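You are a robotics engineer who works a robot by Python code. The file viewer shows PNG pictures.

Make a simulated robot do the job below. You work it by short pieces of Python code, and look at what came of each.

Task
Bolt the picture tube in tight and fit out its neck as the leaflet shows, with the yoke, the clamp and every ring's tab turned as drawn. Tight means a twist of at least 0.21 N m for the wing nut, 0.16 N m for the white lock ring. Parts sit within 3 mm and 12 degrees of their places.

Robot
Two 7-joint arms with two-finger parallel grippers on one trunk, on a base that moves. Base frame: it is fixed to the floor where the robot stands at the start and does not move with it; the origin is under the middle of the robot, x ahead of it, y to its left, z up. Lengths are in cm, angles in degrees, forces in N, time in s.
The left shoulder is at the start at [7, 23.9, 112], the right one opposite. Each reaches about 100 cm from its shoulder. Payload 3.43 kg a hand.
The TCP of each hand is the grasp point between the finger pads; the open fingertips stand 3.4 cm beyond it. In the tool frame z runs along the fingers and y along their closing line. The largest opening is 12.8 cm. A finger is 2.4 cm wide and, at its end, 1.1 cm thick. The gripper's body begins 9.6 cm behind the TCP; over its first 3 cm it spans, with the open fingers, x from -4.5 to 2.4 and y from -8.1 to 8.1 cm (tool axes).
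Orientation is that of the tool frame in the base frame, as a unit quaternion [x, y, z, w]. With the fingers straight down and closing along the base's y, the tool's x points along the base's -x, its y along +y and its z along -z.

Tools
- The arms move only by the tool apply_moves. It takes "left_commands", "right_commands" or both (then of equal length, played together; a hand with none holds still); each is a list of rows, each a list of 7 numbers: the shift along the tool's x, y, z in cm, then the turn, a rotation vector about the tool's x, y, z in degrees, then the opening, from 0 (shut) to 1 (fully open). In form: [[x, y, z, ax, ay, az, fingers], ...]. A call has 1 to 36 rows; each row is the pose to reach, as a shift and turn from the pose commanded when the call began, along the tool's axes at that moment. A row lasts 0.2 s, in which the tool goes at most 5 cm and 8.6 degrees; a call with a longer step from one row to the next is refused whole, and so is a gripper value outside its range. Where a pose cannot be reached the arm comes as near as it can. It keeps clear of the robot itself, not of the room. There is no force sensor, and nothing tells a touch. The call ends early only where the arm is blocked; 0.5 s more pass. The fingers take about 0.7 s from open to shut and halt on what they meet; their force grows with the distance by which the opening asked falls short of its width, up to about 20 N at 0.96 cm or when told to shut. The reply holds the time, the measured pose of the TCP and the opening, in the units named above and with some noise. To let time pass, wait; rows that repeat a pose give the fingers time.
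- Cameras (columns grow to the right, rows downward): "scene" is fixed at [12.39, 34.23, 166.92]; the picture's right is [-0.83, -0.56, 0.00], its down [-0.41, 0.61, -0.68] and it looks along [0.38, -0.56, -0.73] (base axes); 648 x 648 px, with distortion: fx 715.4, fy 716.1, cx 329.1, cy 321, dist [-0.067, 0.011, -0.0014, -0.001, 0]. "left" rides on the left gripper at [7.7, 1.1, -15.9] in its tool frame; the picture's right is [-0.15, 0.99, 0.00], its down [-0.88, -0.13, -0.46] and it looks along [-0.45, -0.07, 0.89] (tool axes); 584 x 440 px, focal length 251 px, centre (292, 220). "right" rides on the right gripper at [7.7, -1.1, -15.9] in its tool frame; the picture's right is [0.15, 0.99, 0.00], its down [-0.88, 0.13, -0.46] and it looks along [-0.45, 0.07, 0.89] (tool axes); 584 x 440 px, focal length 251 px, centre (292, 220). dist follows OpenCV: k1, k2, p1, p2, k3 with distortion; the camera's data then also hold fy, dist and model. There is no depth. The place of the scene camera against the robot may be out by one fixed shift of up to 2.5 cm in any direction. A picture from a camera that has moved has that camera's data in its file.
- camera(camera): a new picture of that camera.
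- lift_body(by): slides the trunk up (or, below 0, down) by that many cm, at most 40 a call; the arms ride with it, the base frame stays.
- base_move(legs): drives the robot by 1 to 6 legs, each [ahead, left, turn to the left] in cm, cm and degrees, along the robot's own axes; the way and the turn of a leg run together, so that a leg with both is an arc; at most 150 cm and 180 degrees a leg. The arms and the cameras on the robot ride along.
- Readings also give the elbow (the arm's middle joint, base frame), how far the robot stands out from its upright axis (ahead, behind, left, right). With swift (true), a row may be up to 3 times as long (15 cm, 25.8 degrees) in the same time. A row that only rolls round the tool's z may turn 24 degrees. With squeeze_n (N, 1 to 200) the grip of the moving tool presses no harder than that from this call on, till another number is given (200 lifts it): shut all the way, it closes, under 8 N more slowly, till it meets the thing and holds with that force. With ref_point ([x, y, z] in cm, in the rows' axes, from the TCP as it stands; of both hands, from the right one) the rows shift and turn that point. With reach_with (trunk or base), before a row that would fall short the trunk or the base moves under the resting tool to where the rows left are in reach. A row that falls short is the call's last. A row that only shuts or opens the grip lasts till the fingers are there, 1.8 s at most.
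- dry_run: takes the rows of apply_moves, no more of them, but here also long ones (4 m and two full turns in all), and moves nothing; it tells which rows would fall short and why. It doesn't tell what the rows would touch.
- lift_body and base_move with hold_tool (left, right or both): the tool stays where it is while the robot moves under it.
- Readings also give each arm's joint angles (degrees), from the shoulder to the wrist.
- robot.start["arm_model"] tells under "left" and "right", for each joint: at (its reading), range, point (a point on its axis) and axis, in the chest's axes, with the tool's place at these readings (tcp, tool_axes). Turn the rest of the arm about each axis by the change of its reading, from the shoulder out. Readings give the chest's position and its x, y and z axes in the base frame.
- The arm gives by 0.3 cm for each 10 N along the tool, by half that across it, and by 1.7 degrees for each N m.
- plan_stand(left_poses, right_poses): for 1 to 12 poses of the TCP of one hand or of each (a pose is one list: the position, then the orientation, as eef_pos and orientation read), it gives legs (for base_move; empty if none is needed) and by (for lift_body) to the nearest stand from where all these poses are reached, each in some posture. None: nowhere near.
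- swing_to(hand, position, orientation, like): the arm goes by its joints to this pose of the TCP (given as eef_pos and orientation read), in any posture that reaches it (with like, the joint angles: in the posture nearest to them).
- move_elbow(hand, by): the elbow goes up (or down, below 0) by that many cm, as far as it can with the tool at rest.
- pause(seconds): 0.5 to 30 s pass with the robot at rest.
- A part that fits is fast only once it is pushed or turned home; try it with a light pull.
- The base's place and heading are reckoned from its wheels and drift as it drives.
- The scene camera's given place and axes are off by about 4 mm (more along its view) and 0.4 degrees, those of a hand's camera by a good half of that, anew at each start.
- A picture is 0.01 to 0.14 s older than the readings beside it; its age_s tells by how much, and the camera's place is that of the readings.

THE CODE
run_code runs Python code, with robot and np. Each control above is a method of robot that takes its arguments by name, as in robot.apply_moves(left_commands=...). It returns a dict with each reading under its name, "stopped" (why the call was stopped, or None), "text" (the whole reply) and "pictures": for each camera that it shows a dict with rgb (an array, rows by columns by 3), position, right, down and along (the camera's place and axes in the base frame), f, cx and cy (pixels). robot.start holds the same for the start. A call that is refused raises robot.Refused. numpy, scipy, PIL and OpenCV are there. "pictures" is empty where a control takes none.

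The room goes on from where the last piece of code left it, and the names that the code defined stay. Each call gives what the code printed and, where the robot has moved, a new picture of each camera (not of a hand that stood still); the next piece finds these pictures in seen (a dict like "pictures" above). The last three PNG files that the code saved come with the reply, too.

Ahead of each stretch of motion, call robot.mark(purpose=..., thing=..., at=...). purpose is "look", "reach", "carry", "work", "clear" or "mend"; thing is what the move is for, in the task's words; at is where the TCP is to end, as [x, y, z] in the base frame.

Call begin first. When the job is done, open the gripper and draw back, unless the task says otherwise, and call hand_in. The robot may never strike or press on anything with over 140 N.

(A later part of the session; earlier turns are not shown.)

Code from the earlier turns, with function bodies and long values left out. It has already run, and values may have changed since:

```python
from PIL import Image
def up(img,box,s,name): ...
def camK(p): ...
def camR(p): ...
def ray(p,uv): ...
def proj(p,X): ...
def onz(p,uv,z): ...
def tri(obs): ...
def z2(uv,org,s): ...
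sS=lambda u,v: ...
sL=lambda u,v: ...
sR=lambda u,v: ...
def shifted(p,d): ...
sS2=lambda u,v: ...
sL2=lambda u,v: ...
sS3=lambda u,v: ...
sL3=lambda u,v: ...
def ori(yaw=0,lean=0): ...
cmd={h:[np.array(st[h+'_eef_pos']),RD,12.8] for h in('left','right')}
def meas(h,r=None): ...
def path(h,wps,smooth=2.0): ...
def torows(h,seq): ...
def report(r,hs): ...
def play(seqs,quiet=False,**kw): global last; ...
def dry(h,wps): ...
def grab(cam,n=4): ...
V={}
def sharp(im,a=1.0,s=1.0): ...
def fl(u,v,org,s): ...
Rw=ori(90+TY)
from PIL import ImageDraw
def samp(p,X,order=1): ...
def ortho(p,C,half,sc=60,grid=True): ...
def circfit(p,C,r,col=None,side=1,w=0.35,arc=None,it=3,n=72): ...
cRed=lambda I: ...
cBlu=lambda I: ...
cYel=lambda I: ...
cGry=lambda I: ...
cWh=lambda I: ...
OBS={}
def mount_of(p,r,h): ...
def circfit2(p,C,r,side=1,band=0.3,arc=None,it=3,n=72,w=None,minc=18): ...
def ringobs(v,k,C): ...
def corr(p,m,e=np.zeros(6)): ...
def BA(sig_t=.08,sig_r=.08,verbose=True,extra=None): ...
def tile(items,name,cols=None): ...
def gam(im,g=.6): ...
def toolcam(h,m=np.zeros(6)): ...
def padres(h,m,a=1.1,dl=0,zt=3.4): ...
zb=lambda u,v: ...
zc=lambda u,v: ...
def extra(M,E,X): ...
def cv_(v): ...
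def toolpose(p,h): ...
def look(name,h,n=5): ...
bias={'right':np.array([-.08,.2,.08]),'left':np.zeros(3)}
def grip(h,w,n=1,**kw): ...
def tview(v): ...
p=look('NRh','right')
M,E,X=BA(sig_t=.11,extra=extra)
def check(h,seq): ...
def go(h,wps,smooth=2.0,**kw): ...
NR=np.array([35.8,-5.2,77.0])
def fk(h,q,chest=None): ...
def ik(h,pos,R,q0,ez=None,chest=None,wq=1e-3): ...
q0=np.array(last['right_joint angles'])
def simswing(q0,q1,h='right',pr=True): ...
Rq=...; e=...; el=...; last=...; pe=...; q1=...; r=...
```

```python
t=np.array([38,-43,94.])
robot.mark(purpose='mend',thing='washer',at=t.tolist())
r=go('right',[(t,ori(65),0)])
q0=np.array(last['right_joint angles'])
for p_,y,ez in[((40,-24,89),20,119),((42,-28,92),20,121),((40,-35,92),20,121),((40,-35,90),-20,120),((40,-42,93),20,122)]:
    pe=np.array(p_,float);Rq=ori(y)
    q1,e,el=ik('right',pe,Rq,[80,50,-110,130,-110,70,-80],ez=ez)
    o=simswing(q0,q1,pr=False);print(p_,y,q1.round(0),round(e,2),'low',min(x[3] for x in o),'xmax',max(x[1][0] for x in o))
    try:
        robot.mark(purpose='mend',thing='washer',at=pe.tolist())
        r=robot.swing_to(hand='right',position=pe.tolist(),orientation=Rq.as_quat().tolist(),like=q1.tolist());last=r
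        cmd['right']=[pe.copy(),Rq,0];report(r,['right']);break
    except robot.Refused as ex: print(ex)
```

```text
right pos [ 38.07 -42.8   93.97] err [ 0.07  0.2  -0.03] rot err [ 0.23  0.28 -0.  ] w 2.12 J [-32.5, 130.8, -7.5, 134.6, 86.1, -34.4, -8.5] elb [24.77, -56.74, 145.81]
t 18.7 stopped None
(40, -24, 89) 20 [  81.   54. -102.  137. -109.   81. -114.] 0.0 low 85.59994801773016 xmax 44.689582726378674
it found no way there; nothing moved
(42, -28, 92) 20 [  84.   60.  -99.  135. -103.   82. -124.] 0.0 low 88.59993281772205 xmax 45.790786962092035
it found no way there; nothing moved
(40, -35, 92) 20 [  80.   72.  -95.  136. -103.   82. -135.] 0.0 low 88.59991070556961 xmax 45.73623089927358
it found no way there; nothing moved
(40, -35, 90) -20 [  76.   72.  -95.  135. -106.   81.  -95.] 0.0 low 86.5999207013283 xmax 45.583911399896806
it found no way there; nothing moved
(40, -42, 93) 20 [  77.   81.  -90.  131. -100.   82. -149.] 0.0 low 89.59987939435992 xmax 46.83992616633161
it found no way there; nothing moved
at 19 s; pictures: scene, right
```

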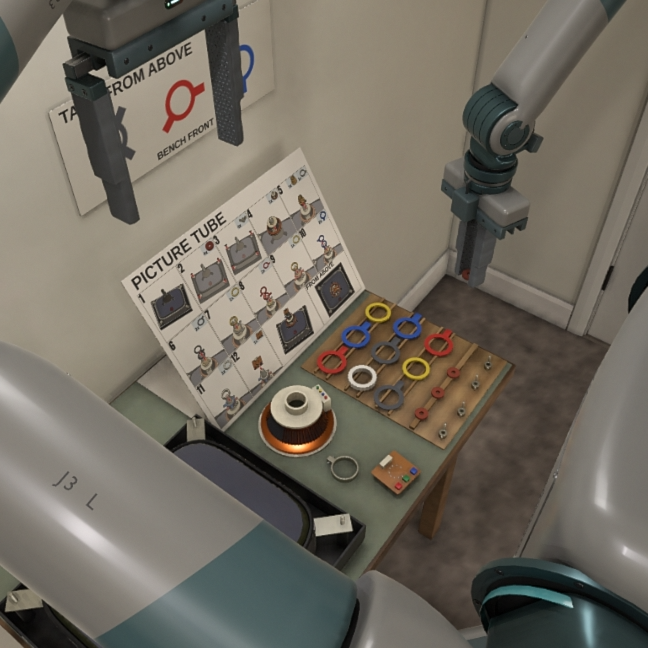

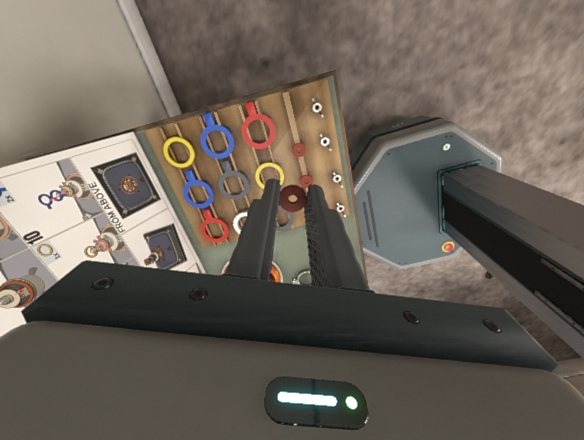

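```python
for p_,y,ez in[((40,-24,89),45,119),((42,-28,92),45,121),((40,-35,92),45,121)]:
    pe=np.array(p_,float);Rq=ori(y)
    q1,e,el=ik('right',pe,Rq,[80,50,-100,135,72,-80,40],ez=ez)
    print(p_,y,q1.round(0),round(e,2));o=simswing(q0,q1)
    if min(x[3] for x in o)<78: continue
    try:
        robot.mark(purpose='mend',thing='washer',at=pe.tolist())
        r=robot.swing_to(hand='right',position=pe.tolist(),orientation=Rq.as_quat().tolist(),like=q1.tolist());last=r
        cmd['right']=[pe.copy(),Rq,0];report(r,['right']);break
    except robot.Refused as ex: print(ex)
```

```text
(40, -24, 89) 45 [  81.   54. -102.  137.   71.  -81.   41.] 0.0
  0.0 [ 38. -43.  94.] [-0.  0. -1.] low 91 wrist [ 38. -43. 118.] elb [ 25. -57. 146.]
  0.1 [ 35. -47.  95.] [ 0.02  0.   -1.  ] low 91 wrist [ 35. -47. 118.] elb [ 18. -60. 144.]
  0.2 [ 33. -48.  94.] [ 0.03  0.04 -1.  ] low 90 wrist [ 32. -49. 117.] elb [ 13. -63. 141.]
  0.3 [ 32. -47.  91.] [ 0.03  0.1  -0.99] low 88 wrist [ 31. -49. 115.] elb [  9. -65. 136.]
  0.4 [ 31. -44.  89.] [ 0.02  0.17 -0.99] low 86 wrist [ 31. -48. 112.] elb [  8. -67. 130.]
  0.5 [ 32. -40.  87.] [ 0.    0.23 -0.97] low 84 wrist [ 32. -46. 110.] elb [  9. -67. 124.]
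  0.6 [ 33. -36.  86.] [-0.03  0.27 -0.96] low 83 wrist [ 33. -42. 109.] elb [ 12. -66. 119.]
  0.7 [ 34. -31.  86.] [-0.06  0.28 -0.96] low 82 wrist [ 36. -38. 108.] elb [ 17. -65. 116.]
  0.8 [ 36. -28.  86.] [-0.07  0.23 -0.97] low 83 wrist [ 38. -33. 109.] elb [ 23. -63. 115.]
  0.9 [ 38. -25.  87.] [-0.06  0.14 -0.99] low 84 wrist [ 39. -28. 111.] elb [ 29. -60. 116.]
  1.0 [ 40. -24.  89.] [-0. -0. -1.] low 86 wrist [ 40. -24. 113.] elb [ 34. -57. 119.]
right pos [ 39.92 -24.    88.93] err [-0.08  0.   -0.07] rot err [ 0.32  0.13 -0.23] w 2.12 J [78.5, 54.4, -99.1, 138.1, 71.7, -82.7, 40.6] elb [33.95, -56.76, 118.05]
t 24.4 stopped None
at 24 s; pictures: scene, right
```

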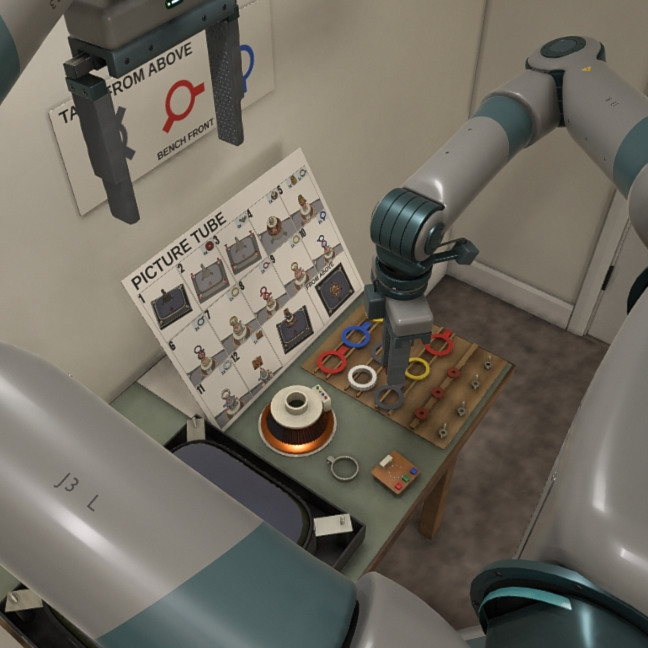

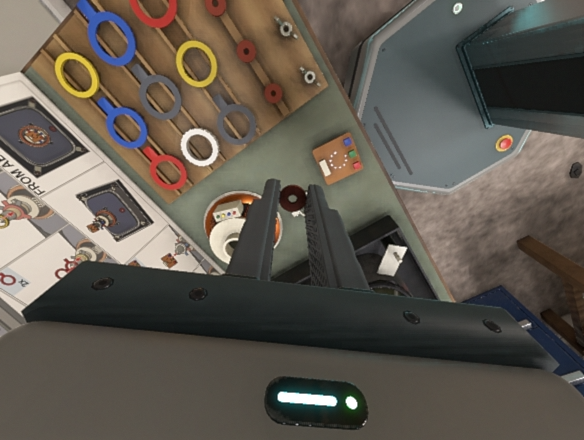

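```python
p=look('mid2','right')
for k in ['w3','w4','yelA','gryB','bluB','redB','gryA','yelB']: print(ringobs('mid2',k,onz(V['mid2'],proj(cv_('mid2'),X[k]),X[k][2])))
bias['right']=np.array([-.15,0.05,-.05])
t=NR+[0,0,2.8+4.0]-bias['right']
robot.mark(purpose='carry',thing='washer',at=(NR+[0,0,2.3]).tolist())
r=go('right',[(t+[0.5,-3,1.5],ori(45),0),(t,ori(45),0,3)])
p=look('NRh','right');s=look('NRs','scene')
tile([(gam(p['rgb'],1.2),(235,120,355,240),9)],'a.png')
tile([(gam(V['mid2']['rgb'],1.5),(365,230,425,290),14),(gam(V['S2']['rgb'],1.2),(305,495,365,555),14)],'b.png')
tile([(gam(V['L0b']['rgb'],1.5),(245,25,305,85),14),(gam(s['rgb'],1.2),(305,495,365,555),14)],'c.png')
```

```text
mid2 cam-tool [ 39.98 -23.87  88.87] -cmd [-0.02  0.13 -0.13] -read [ 0.06  0.13 -0.06] rot-cmd [ 0.31  0.11 -0.24]
mid2 w3 [ 37.11 -36.67  69.55] r 1.09 e 0.011 1.00
mid2 w4 [ 37.31 -31.37  69.46] r 1.09 e 0.019 1.00
mid2 yelA [ 42.72 -39.2   69.58] r 2.37 e 0.012 1.00 | [-0.02  0.01] r 1.74 e 0.010
mid2 gryB [ 49.06 -39.49  69.41] r 2.56 e 0.013 0.96 | [-0.01  0.01] r 1.76 e 0.023
mid2 bluB [ 55.46 -39.75  69.42] r 2.59 e 0.008 0.96 | [0.02 0.01] r 1.72 e 0.017
mid2 redB [ 55.79 -32.44  69.39] r 2.57 e 0.009 0.96 | [0.02 0.01] r 1.74 e 0.018
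mid2 gryA [ 43.57 -31.34  69.36] r 2.55 e 0.013 0.94 | [-0.01  0.01] r 1.75 e 0.013
mid2 yelB [ 55.13 -47.03  69.63] r 2.38 e 0.017 1.00 | [-0.01  0.01] r 1.73 e 0.010
right pos [35.97 -5.31 83.83] err [ 0.02 -0.06 -0.02] rot err [ 0.32  0.13 -0.23] w 2.12 J [70.9, 22.9, -101.3, 132.5, 64.4, -88.4, 66.8] elb [45.0, -37.54, 109.94]
t 26.4 stopped None
NRh cam-tool [35.83 -5.32 83.98] -cmd [-0.12 -0.07  0.13] -read [-0.14 -0.01  0.15] rot-cmd [ 0.15  0.22 -0.27]
at 26 s; pictures: scene, right, a.png, b.png, c.png
```

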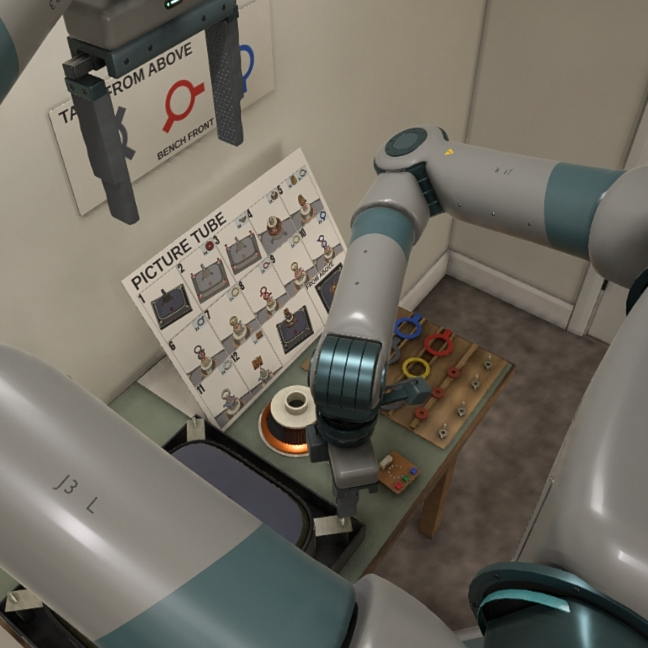

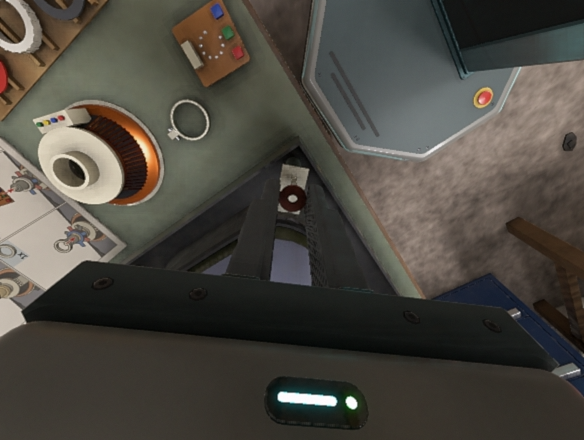

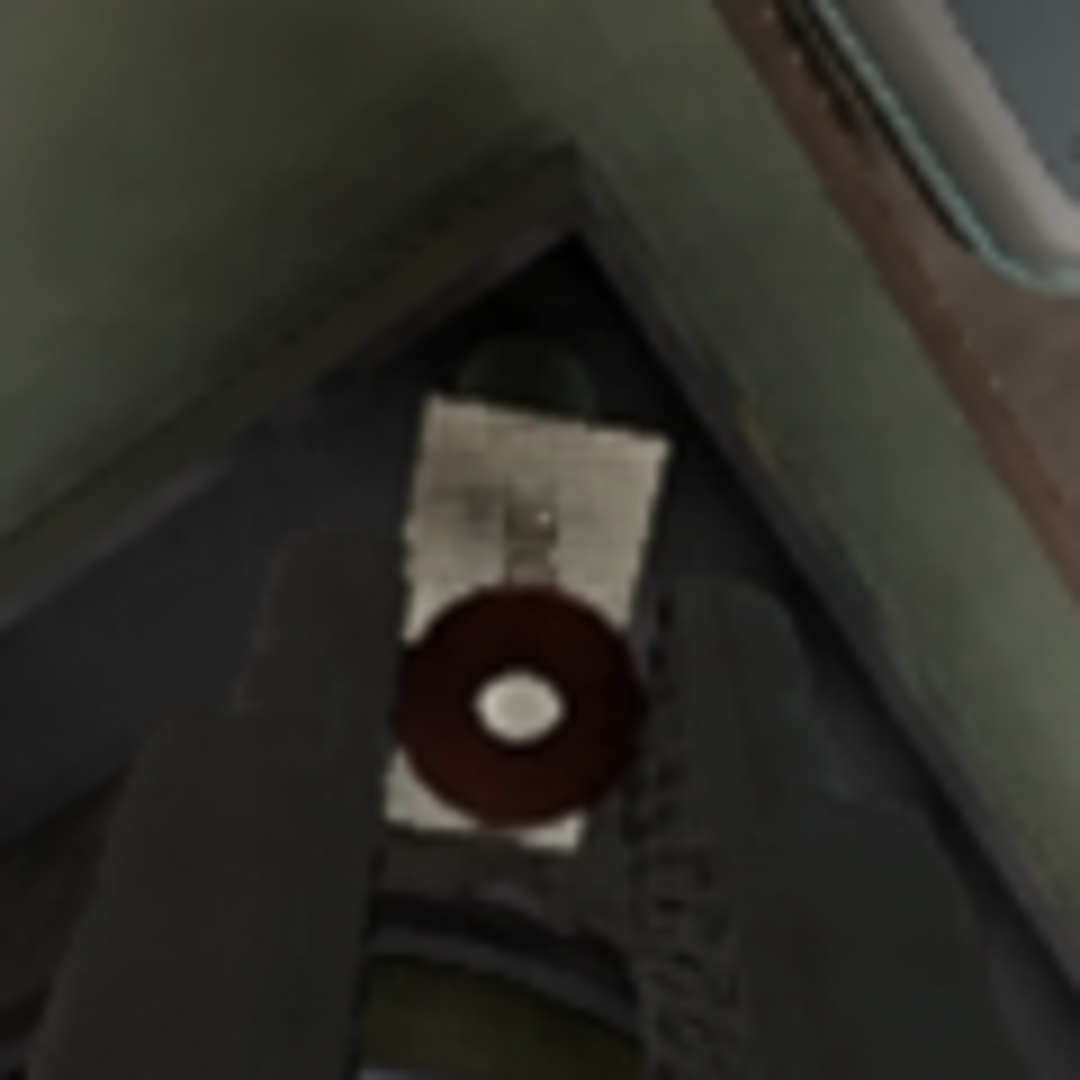

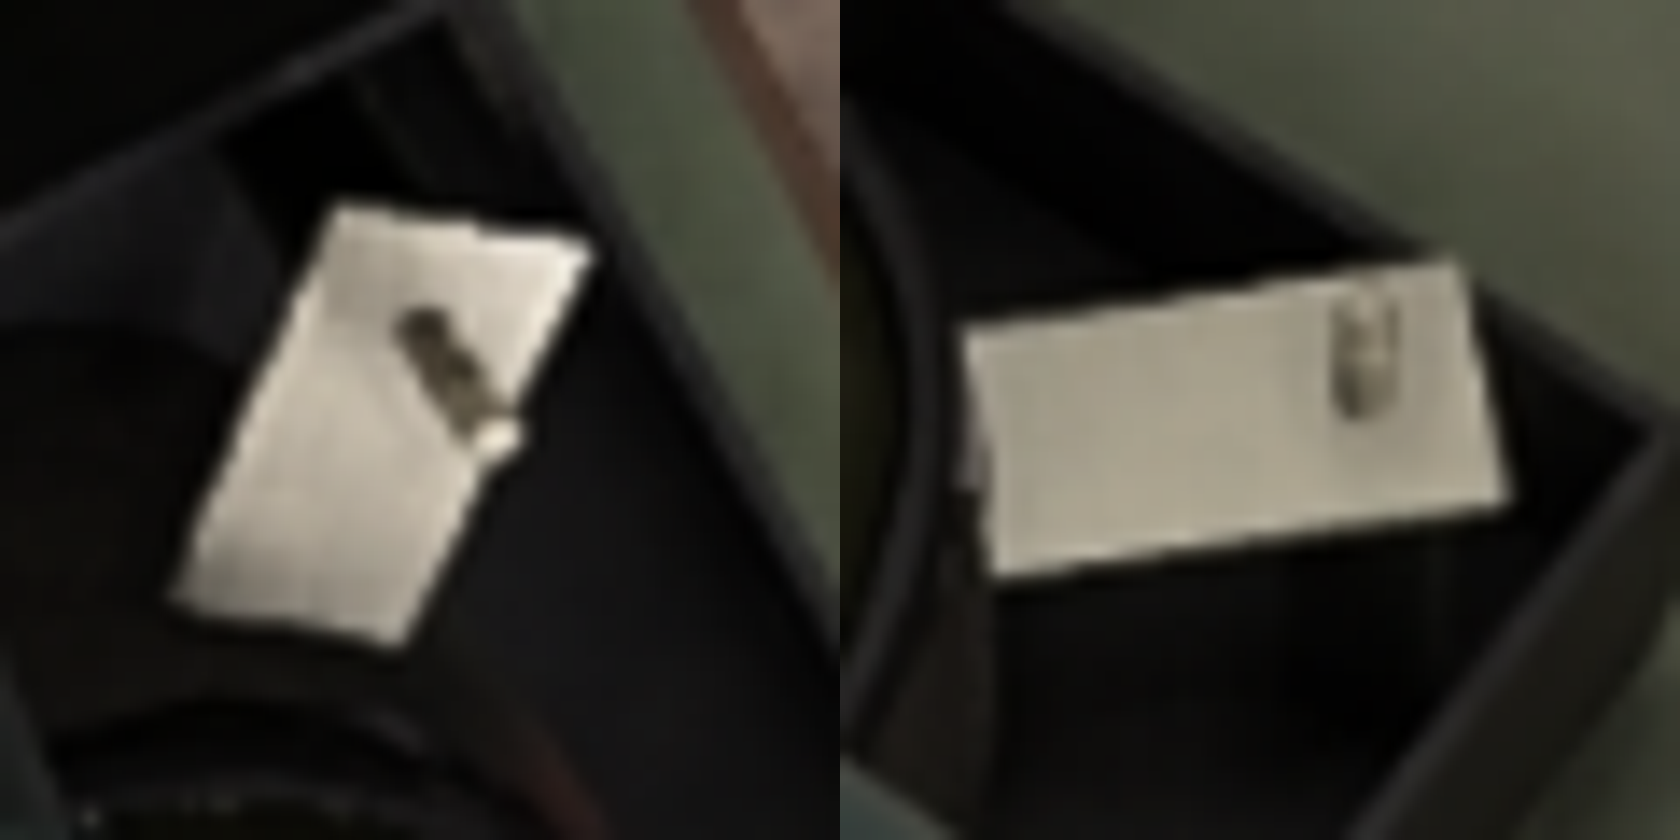

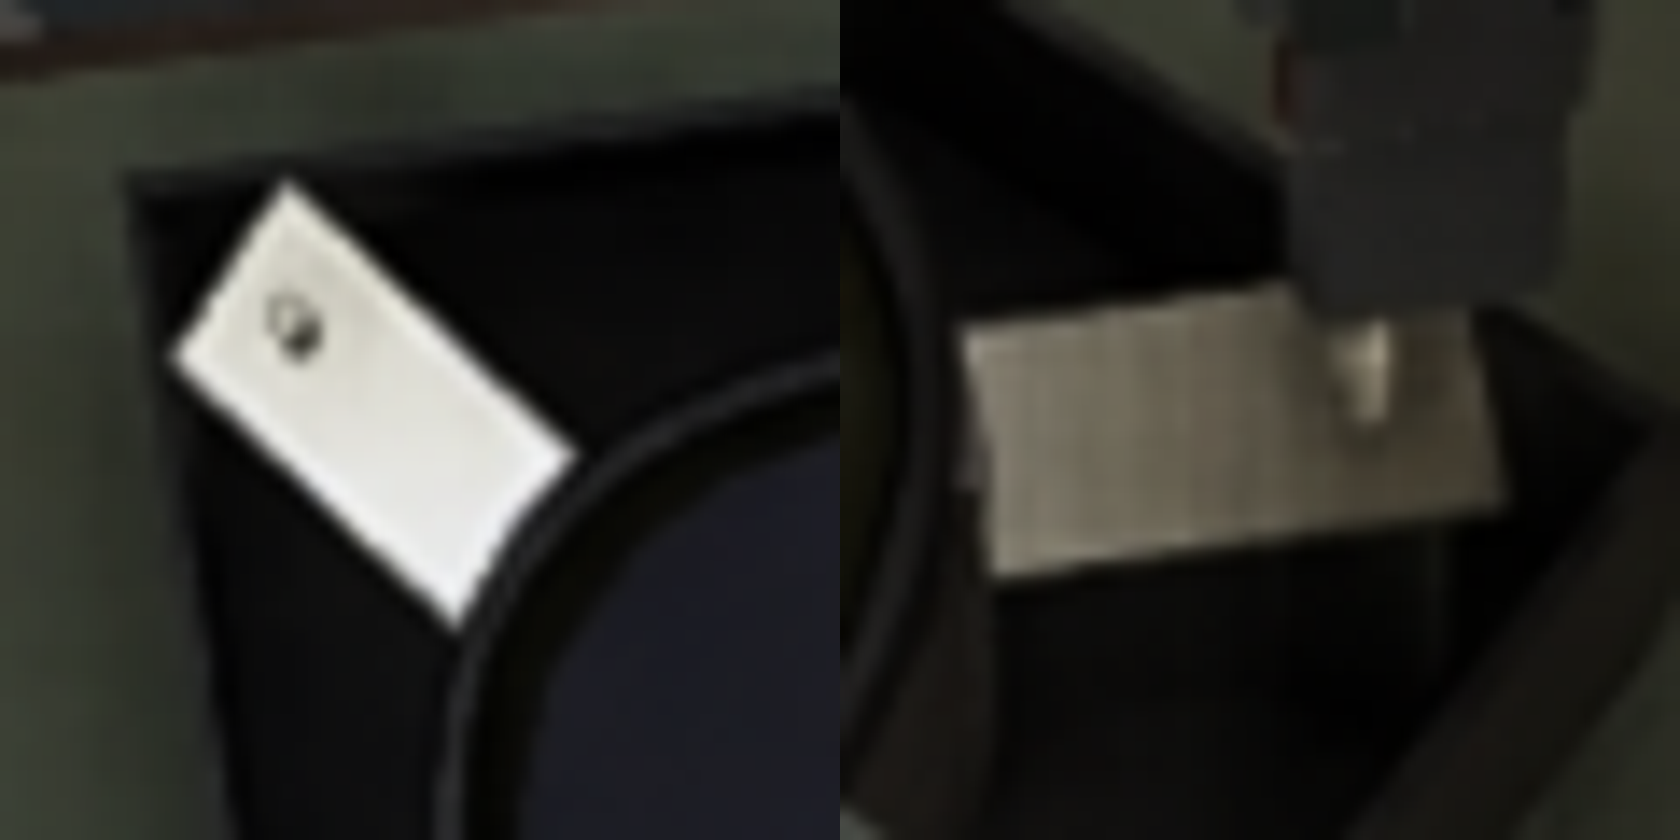

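```python
def addobs(v,org,s,**kw):
    for k,uv in kw.items(): OBS[v,k]=z2(uv,org,s)
addobs('S0',(305,495),14,NRa=(617,260),NRb=(672,505),NRc=(122,325),NRd=(155,580),NRtop=(526,303),NRbase=(519,397))
addobs('mid2',(365,230),14,NRa=(337,203),NRb=(598,245),NRc=(168,600),NRd=(403,650),NRtop=(497,440),NRbase=(420,330))
addobs('L0',(245,25),14,NRa=(166,357),NRb=(287,175),NRtop=(290,316),NRbase=(302,337))
addobs('NRh',(235,120),9,NRa=(428,395),NRb=(671,437),NRd=(577,852),NRbase=(531,505))
for v in['S0','mid2','NRh','L0','R0']:
    C=onz(V[v],proj(cv_(v),[42.45,-15.9,69.0]),69.0)
tile([(gam(V['NRh']['rgb'],1),(160,0,260,150),8),(gam(V['mid2']['rgb'],1),(300,120,380,200),10)],'a.png')
tile([(V['S2']['rgb'],(320,440,430,505),12)],'b.png')
M,E,X=BA(sig_t=.11,extra=extra,verbose=False)
for k in X:
    if k[:2]=='NR':print(k,X[k],[(v,(proj(cv_(v),X[k])-OBS[v,k]).round(1)) for v in V if (v,k) in OBS])
print(M,E['NRh'],E['mid2'])
t,R=toolpose(cv_('NRh'),'right');print(t,t-cmd['right'][0])
c,r_,e,o=circfit2(tview('NRh'),[0,0,2.6],1.1,arc=[(-60,60),(120,240)]);print(c,r_,e,o)
c2,r_,e,o=circfit2(tview('NRh'),[0,0,2.6],.35,side=-1,band=.3,w=.2);print(c2,r_,e,o)
print('washer',t+R.apply(c),'stud',X['NRtop'],X['NRbase'])
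```

```text
NRa [35.87 -6.95 75.07] [('S0', array([ 0.2, -0. ])), ('L0', array([0.8, 0.2])), ('mid2', array([-0. ,  0.2])), ('NRh', array([ 0. , -0.1]))]
NRb [34.01 -4.99 75.12] [('S0', array([-0., -0.])), ('L0', array([0. , 0.1])), ('mid2', array([-0. ,  0.1])), ('NRh', array([ 0.1, -0.1]))]
NRbase [35.85 -5.15 75.09] [('S0', array([0.2, 0.1])), ('L0', array([-0. , -0.1])), ('mid2', array([ 0.1, -0.2])), ('NRh', array([-0.3,  1.9]))]
NRc [39.54 -3.62 75.12] [('S0', array([0., 0.])), ('mid2', array([-0.,  0.]))]
NRd [37.81 -1.54 75.12] [('S0', array([-0.6, -0.1])), ('mid2', array([ 0.2, -0.2])), ('NRh', array([ 0., -0.]))]
NRtop [35.84 -5.15 77.02] [('S0', array([-0.1,  0.1])), ('L0', array([-0.2, -0.2])), ('mid2', array([-0.1,  0.1]))]
{'scene': array([ 0.33,  0.43,  0.67,  0.29, -0.01,  0.05]), 'left': array([-0.06, -0.34, -0.33,  0.14,  0.03, -0.22]), 'right': array([0.05, 0.2 , 0.49, 0.18, 0.03, 0.  ])} [-0.07 -0.04 -0.03  0.01 -0.01 -0.  ] [-0.01 -0.18 -0.16  0.06 -0.01 -0.01]
[35.87 -5.4  83.99] [-0.08 -0.15  0.14]
[ 0.11 -0.01  2.6 ] 1.1005893002975544 0.014002648616525115 1.0
[ 0.12 -0.01  2.6 ] 0.32098895227606694 0.014758356896580754 1.0
washer [35.78 -5.48 81.39] stud [35.84 -5.15 77.02] [35.85 -5.15 75.09]
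at 26 s; pictures: a.png, b.png
```

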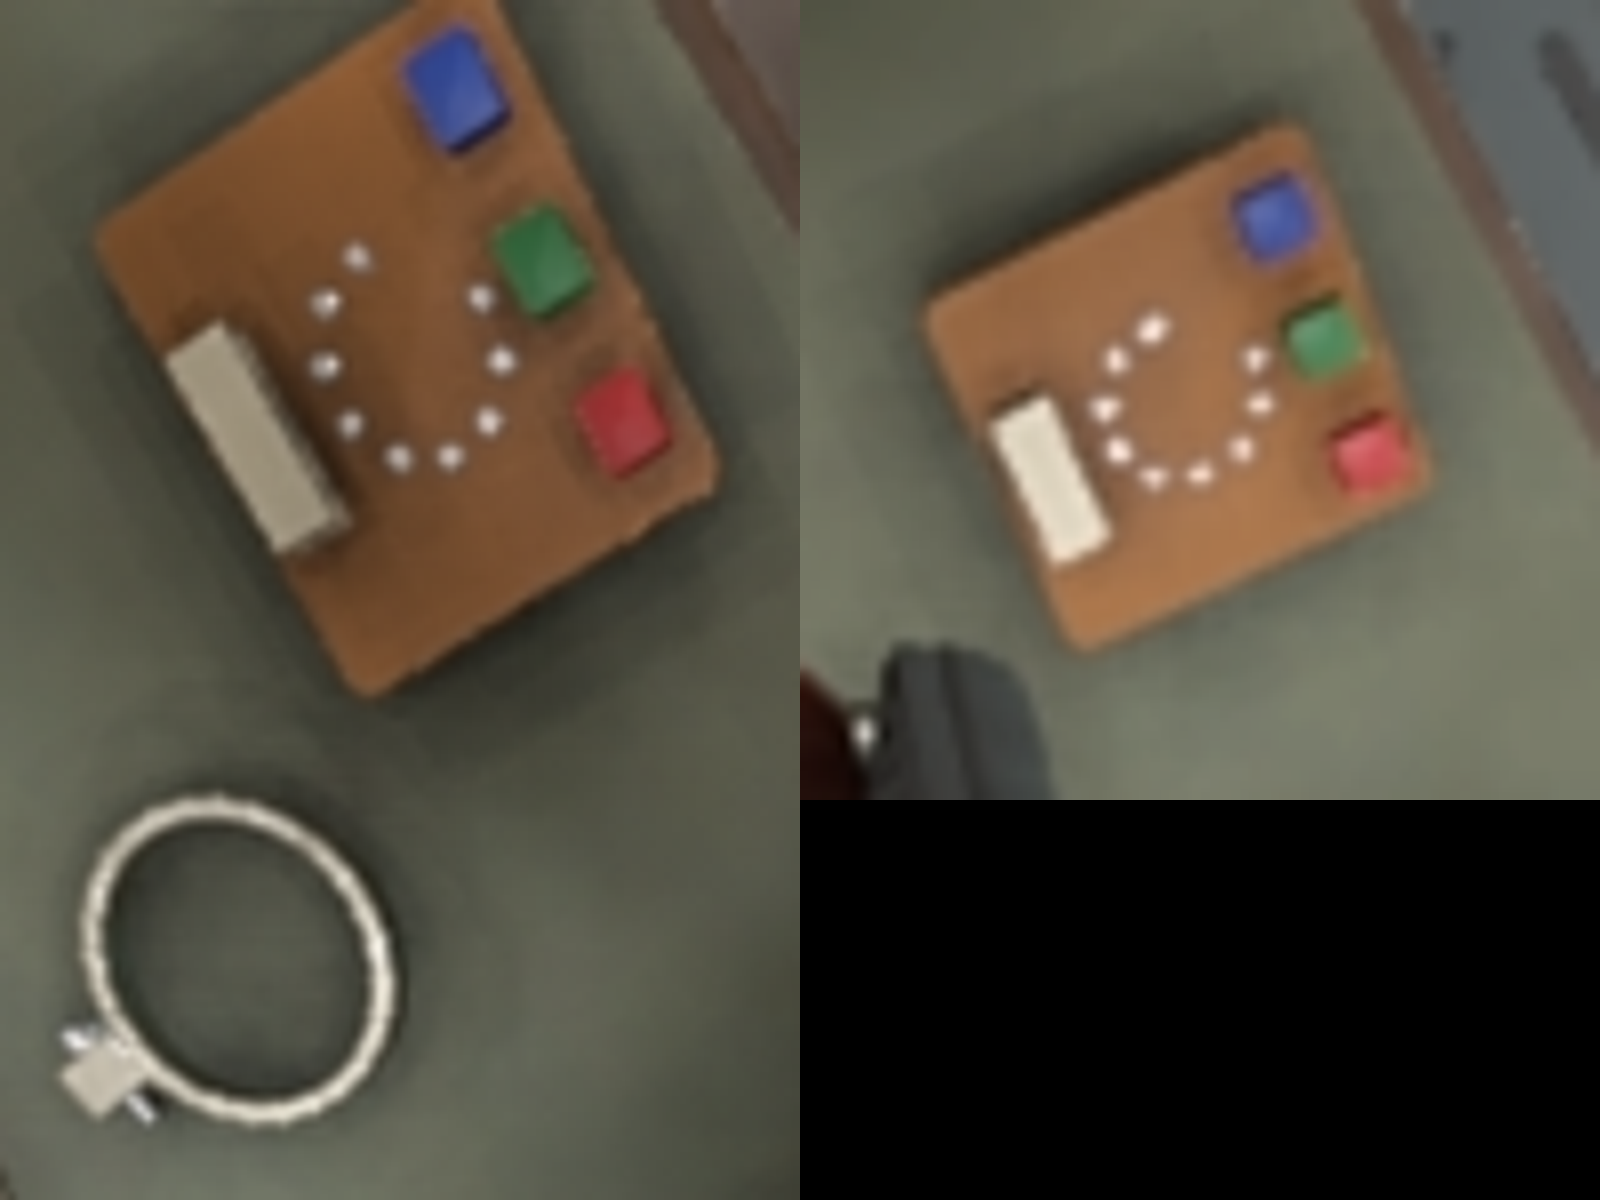

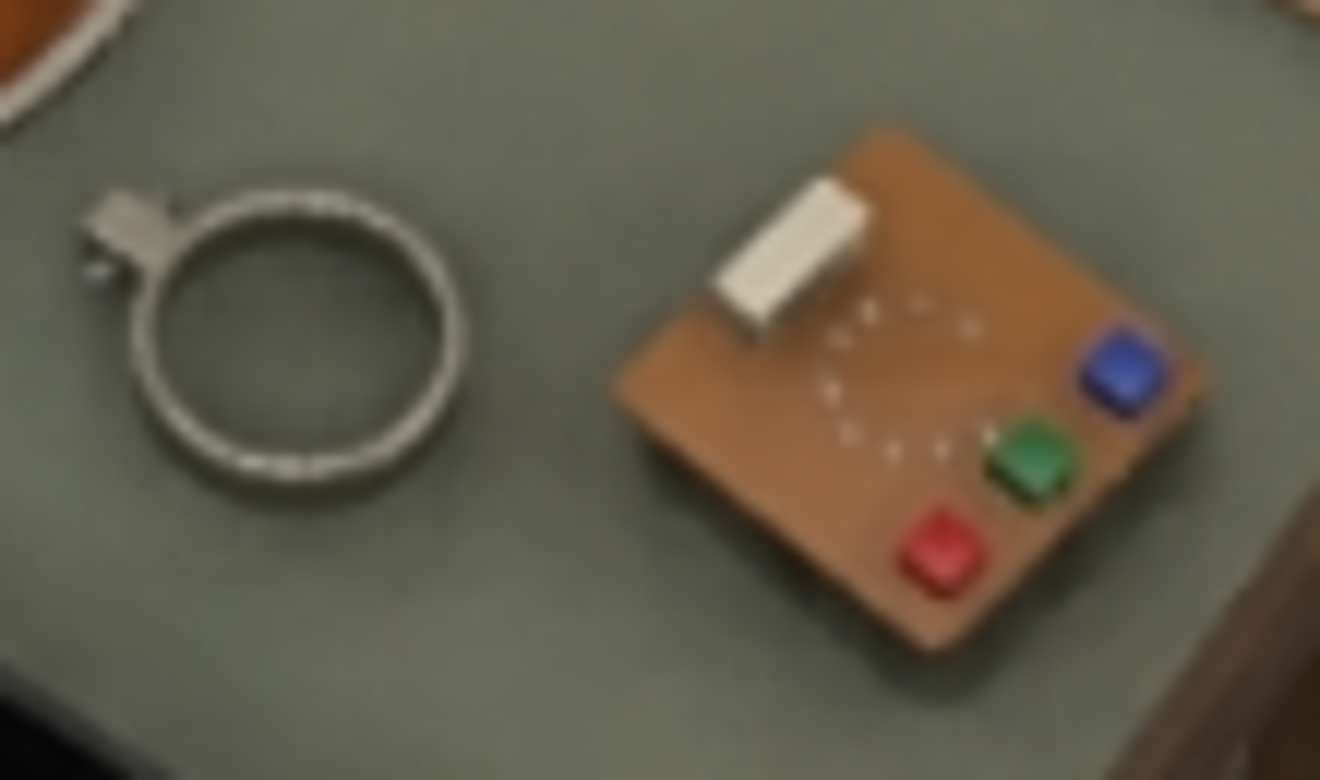

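```python
del OBS['NRh','NRbase']
dN=[(357,257),(326,301),(325,366),(350,425),(399,457),(450,457),(489,422),(502,360),(481,298)]
dM=[(1153,329),(1116,358),(1105,407),(1118,450),(1155,476),(1200,473),(1243,448),(1261,403),(1256,358)]
dS_=[(968,327),(920,303),(870,310),(840,340),(831,388),(849,430),(895,451),(942,450),(989,437)]
for i in range(9):
    OBS['NRh','dot%d'%i]=z2(dN[i],(160,0),8);OBS['mid2','dot%d'%i]=z2((dM[i][0]-800,dM[i][1]),(300,120),10);OBS['S0','dot%d'%i]=z2(dS_[i],(320,440),12)
M,E,X=BA(sig_t=.11,extra=extra,verbose=False)
t,R=toolpose(cv_('NRh'),'right');print(t-cmd['right'][0],[X[k] for k in('NRa','NRb','NRtop','NRbase','dot0','dot4')])
c,r_,e,o=circfit2(tview('NRh'),[0,0,2.6],1.1,arc=[(-60,60),(120,240)])
W=t+R.apply(c);stud=(X['NRtop']+X['NRbase'])/2
d=np.r_[stud[:2]-W[:2],X['NRtop'][2]+.55-W[2]];print(d)
g=cmd['right'][0]+d
r=go('right',[(g,None,0,1.5)],smooth=1)
p=look('NRl','right')
tile([(gam(p['rgb'],.9),(255,155,335,245),13)],'a.png')
```

```text
[-0.09 -0.13  0.06] [array([35.85, -6.95, 75.14]), array([34. , -5. , 75.2]), array([35.84, -5.16, 77.09]), array([35.87, -5.14, 75.19]), array([ 35.01, -20.51,  69.55]), array([ 36.07, -18.77,  69.53])]
[ 0.07  0.31 -3.66]
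right pos [36.08 -4.9  80.2 ] err [0.06 0.04 0.01] rot err [ 0.32  0.13 -0.23] w 2.12 J [67.6, 22.5, -103.5, 129.0, 60.0, -86.6, 65.1] elb [44.46, -37.21, 107.74]
t 27.6 stopped None
NRl cam-tool [36.02 -4.96 80.34] -cmd [-0.   -0.02  0.16] -read [-0.06 -0.06  0.14] rot-cmd [ 0.06  0.22 -0.25]
at 28 s; pictures: scene, right, a.png
```

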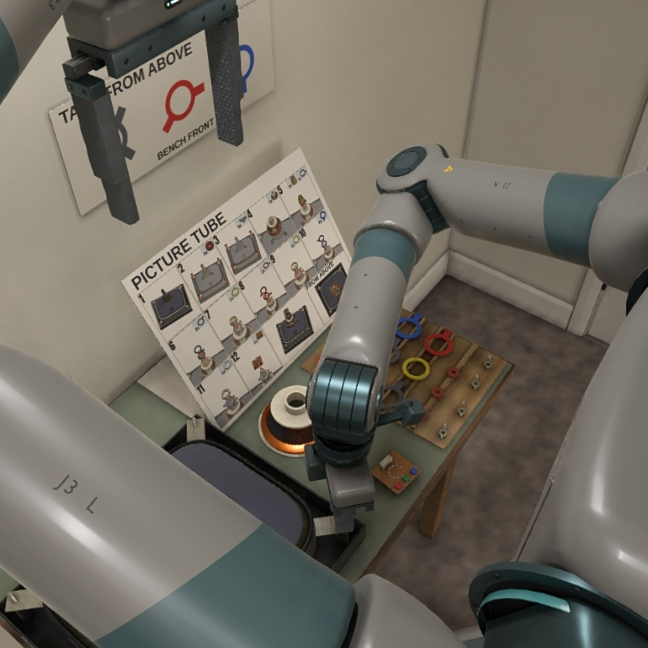

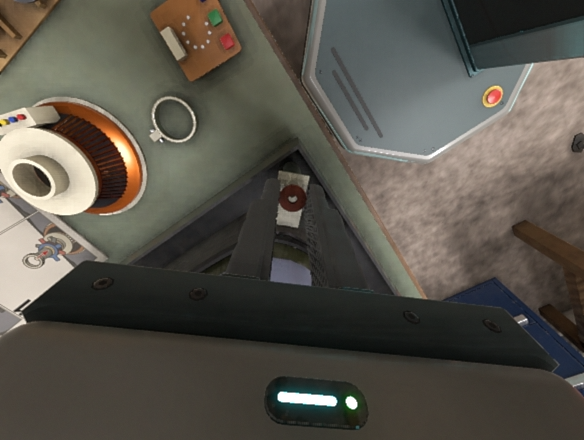

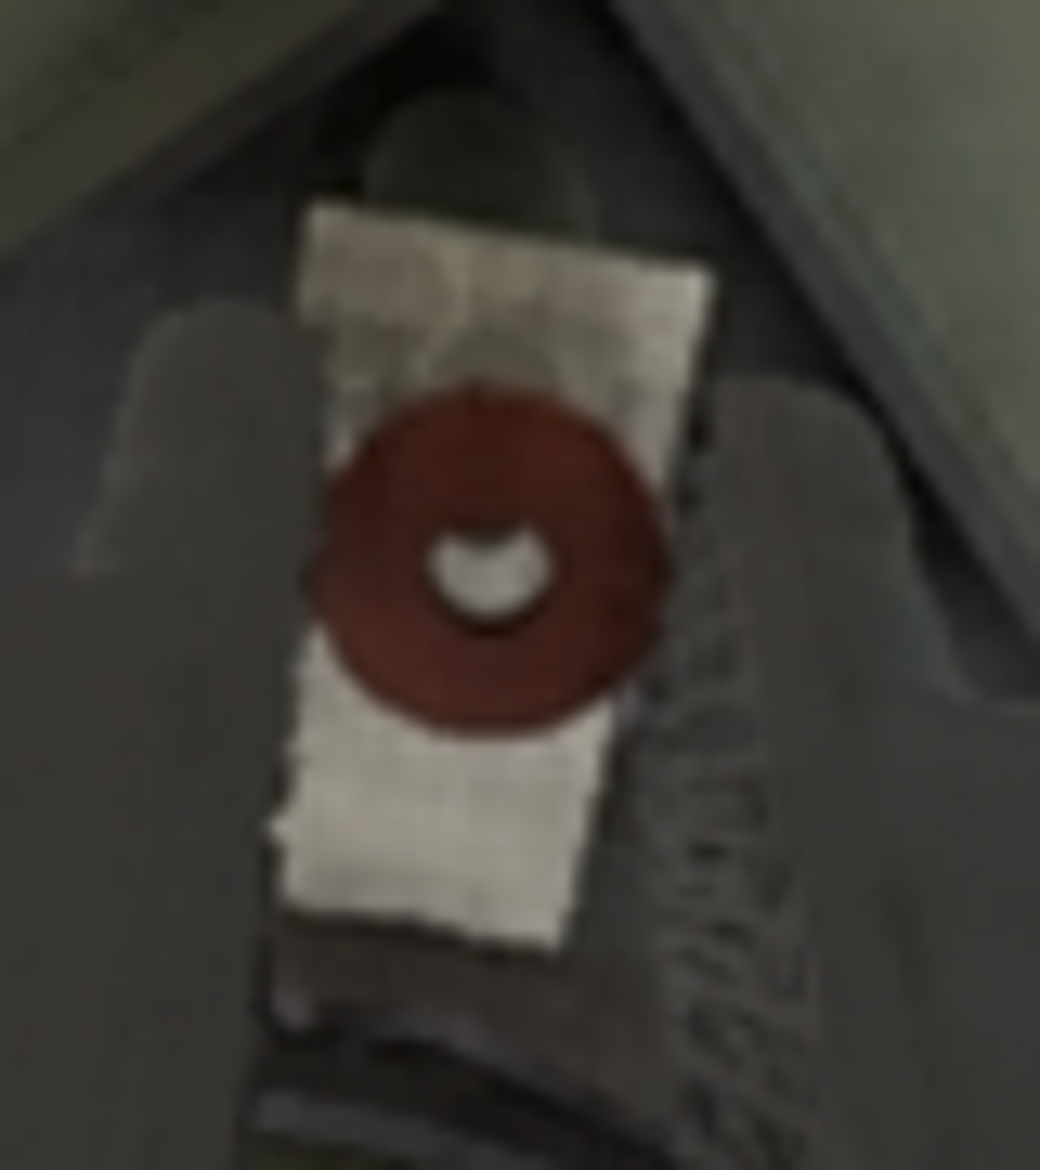

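```python
addobs('NRl',(255,155),13,NRa=(308,201),NRb=(716,269),NRd=(560,950))
def blob(v,uv,rad=2.5,ch=2,sgn=1):
    im=V[v]['rgb'][...,ch].astype(float)*sgn;u=np.array(uv,float)
    for i in range(6):
        x0,y0=int(round(u[0])),int(round(u[1]));k=int(rad+3)
        yy,xx=np.mgrid[y0-k:y0+k+1,x0-k:x0+k+1];d=im[y0-k:y0+k+1,x0-k:x0+k+1]
        w=np.clip(d-np.median(d),0,None)*np.exp(-((xx-u[0])**2+(yy-u[1])**2)/(2*(rad/1.5)**2))
        u=np.array([(w*xx).sum(),(w*yy).sum()])/w.sum()
    return u
for i in range(9):
    k='dot%d'%i;u0=proj(cv_('NRl'),X[k]);OBS['NRl',k]=blob('NRl',u0,1.8)
M,E,X=BA(sig_t=.11,extra=extra,verbose=False)
t,R=toolpose(cv_('NRl'),'right');print(t-cmd['right'][0],E['NRl'],[(proj(cv_('NRl'),X[k])-OBS['NRl',k]).round(1) for k in X if ('NRl',k) in OBS])
c,r_,e,o=circfit2(tview('NRl'),[0,0,2.6],1.1,arc=[(-60,60),(120,240)]);print(c,r_)
W=t+R.apply(c);print(W,X['NRtop'],X['NRbase'])
def overlay(p,name,box,s,circles=(),pts=(),g=.9):
    x0,y0,x1,y1=[int(b) for b in box]
    im=Image.fromarray(gam(p['rgb'],g)[y0:y1,x0:x1]).resize(((x1-x0)*s,(y1-y0)*s),Image.BICUBIC);d=ImageDraw.Draw(im)
    f=lambda X_:[tuple(q) for q in ((proj(p,X_).reshape(-1,2)-[x0,y0]+.5)*s-.5)]
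    th=np.linspace(0,2*np.pi,49)
    for C,r_,col in circles: d.line(f(np.array(C)+r_*np.c_[np.cos(th),np.sin(th),0*th]),fill=col,width=1)
    for X_,col in pts:
        q=f(np.array(X_))
        if len(q)>1:d.line(q,fill=col,width=1)
        else: d.ellipse([q[0][0]-3,q[0][1]-3,q[0][0]+3,q[0][1]+3],outline=col)
    if name: im.save(name)
    return im
overlay(cv_('NRl'),'a.png',(270,175,315,220),22,[(X['NRtop'],.28,'lime'),(W+[0,0,.17],.36,'cyan'),(W-[0,0,.17],.36,'yellow')],g=.6);
```

```text
[-0.07 -0.01  0.11] [ 0.06 -0.05  0.03  0.    0.01  0.  ] [array([-0. , -0.1]), array([0.1, 0. ]), array([-0., -0.]), array([0. , 0.1]), array([ 0. , -0.1]), array([ 0.1, -0. ]), array([-0.1,  0. ]), array([-0., -0.]), array([-0.1,  0.1]), array([-0.,  0.]), array([-0., -0.]), array([ 0.1, -0. ])]
[ 0.12 -0.02  2.6 ] 1.121335752216071
[35.87 -5.05 77.7 ] [35.86 -5.17 77.12] [35.89 -5.15 75.22]
at 28 s; pictures: a.png
```

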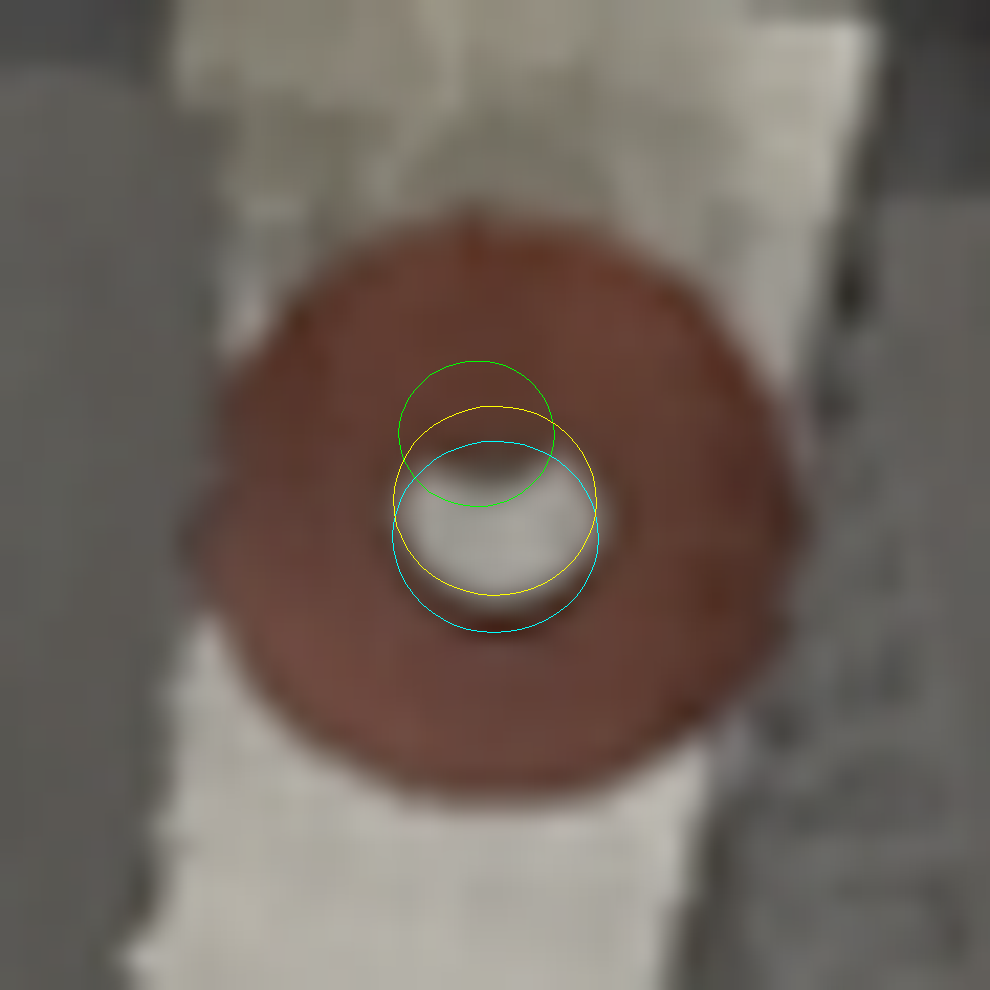

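```python
g=cmd['right'][0]+[-.03,-.12,0]
r=go('right',[(g+[0,0,-.1],None,0,.12),(g+[0,0,-1.5],None,0,.45)],smooth=1)
p=look('NRd','right')
c,r_,e,o=circfit2(tview('NRd'),[0,0,2.6],1.1,arc=[(-60,60),(120,240)]);print(c,r_,e)
tile([(gam(p['rgb'],.7),(262,165,322,230),16)],'a.png')
```

```text
right pos [35.9  -5.08 78.78] err [-0.09 -0.02  0.09] rot err [ 0.32  0.13 -0.23] w 2.12 J [66.2, 22.7, -104.4, 127.8, 58.1, -85.7, 64.3] elb [43.89, -37.68, 106.61]
t 29.2 stopped None
NRd cam-tool [35.94 -4.99 78.9 ] -cmd [-0.06  0.07  0.21] -read [0.04 0.09 0.12] rot-cmd [ 0.18  0.3  -0.33]
[ 0.11 -0.01  2.6 ] 1.1167308325471141 0.010061417507644999
at 29 s; pictures: scene, right, a.png
```

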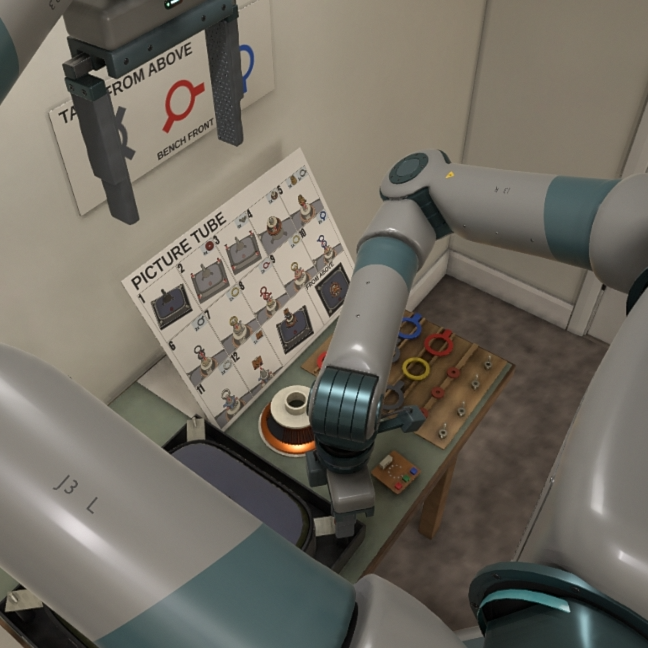

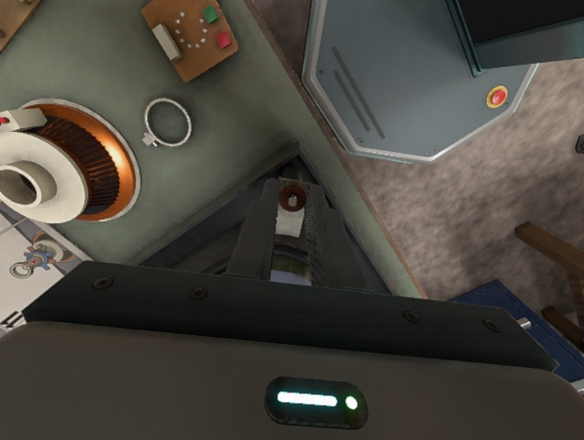

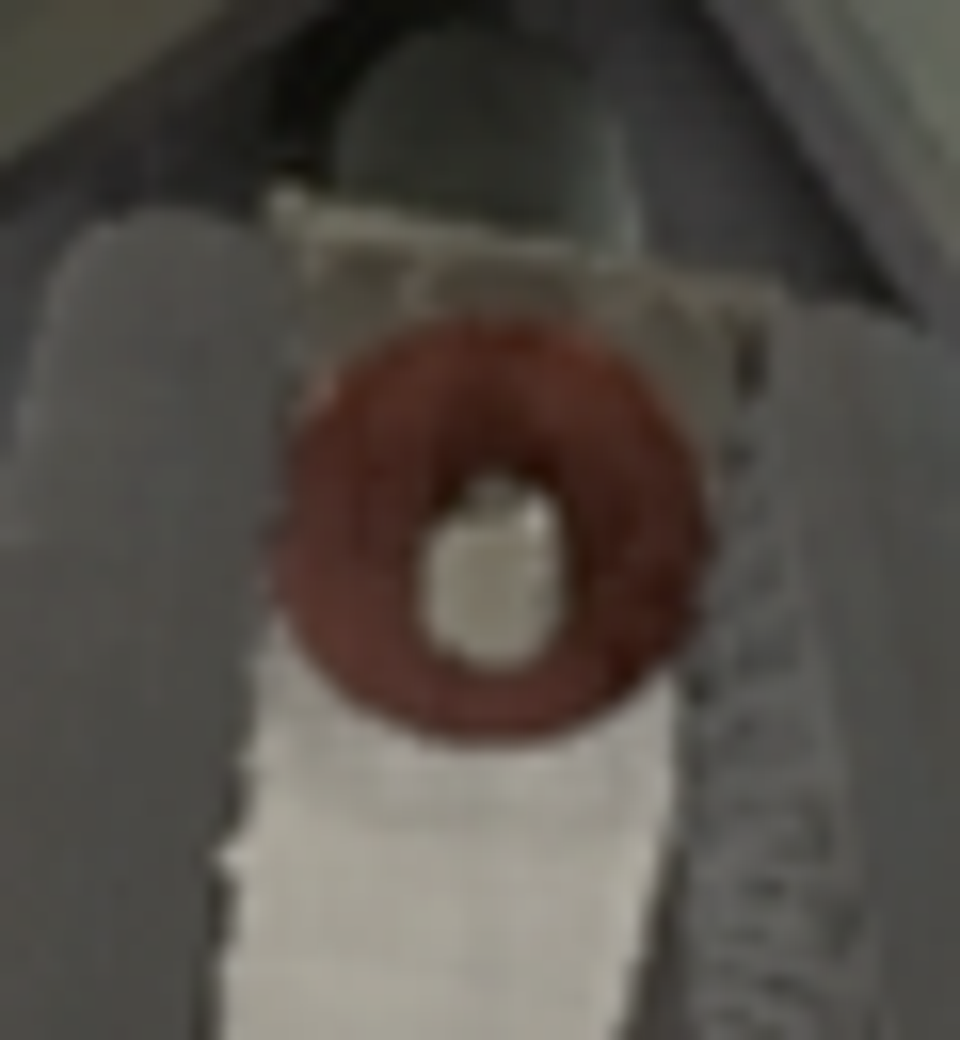

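```python
g=cmd['right'][0]
robot.mark(purpose='clear',thing='washer',at=(g+[0,0,5]).tolist())
s1=[(g,cmd['right'][1],3.1)];play({'right':s1},quiet=True)
bias['right']=np.array([-.08,0.02,.05])
t=np.r_[X['w2'][:2],72.35]-bias['right']
robot.mark(purpose='reach',thing='washer',at=t.tolist())
r=go('right',[(g+[0,0,3],None,3.1,2),((37.5,-12,84),ori(52),3.1),(t+[0,4,7],Rw,3.1),(t+[0,0,3],Rw,3.1,3),(t,Rw,3.1,1.3)])
p=look('w2g','right');s=look('S3','scene')
for k in ['w2','w3','yelA','gryB','bluB','redA','bluA','yelB']:
    if k!='yelA':ringobs('w2g',k,onz(V['w2g'],proj(cv_('w2g'),X[k]),X[k][2]))
M,E,X=BA(sig_t=.11,extra=extra,verbose=False)
t,R=toolpose(cv_('w2g'),'right');print(t,t-cmd['right'][0],R.inv().apply(X['w2']-t))
tile([(gam(p['rgb'],.8),(235,140,355,260),7),(s['rgb'],(305,495,365,555),14)],'a.png')
```

```text
right pos [ 36.97 -41.82  72.21] err [ 0.01  0.06 -0.09] rot err [-0.16  0.   -0.25] w 3.11 J [70.4, 71.3, -119.1, 120.3, 55.0, -54.7, -25.0] elb [21.99, -63.52, 117.36]
t 33.4 stopped None
w2g cam-tool [ 36.76 -41.81  72.31] -cmd [-0.2   0.07  0.01] -read [-0.21  0.01  0.1 ] rot-cmd [-0.11  0.03 -0.19]
[ 36.81 -41.83  72.32] [-0.15  0.04  0.02] [ 0.01 -0.06  2.8 ]
at 33 s; pictures: scene, right, a.png
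```

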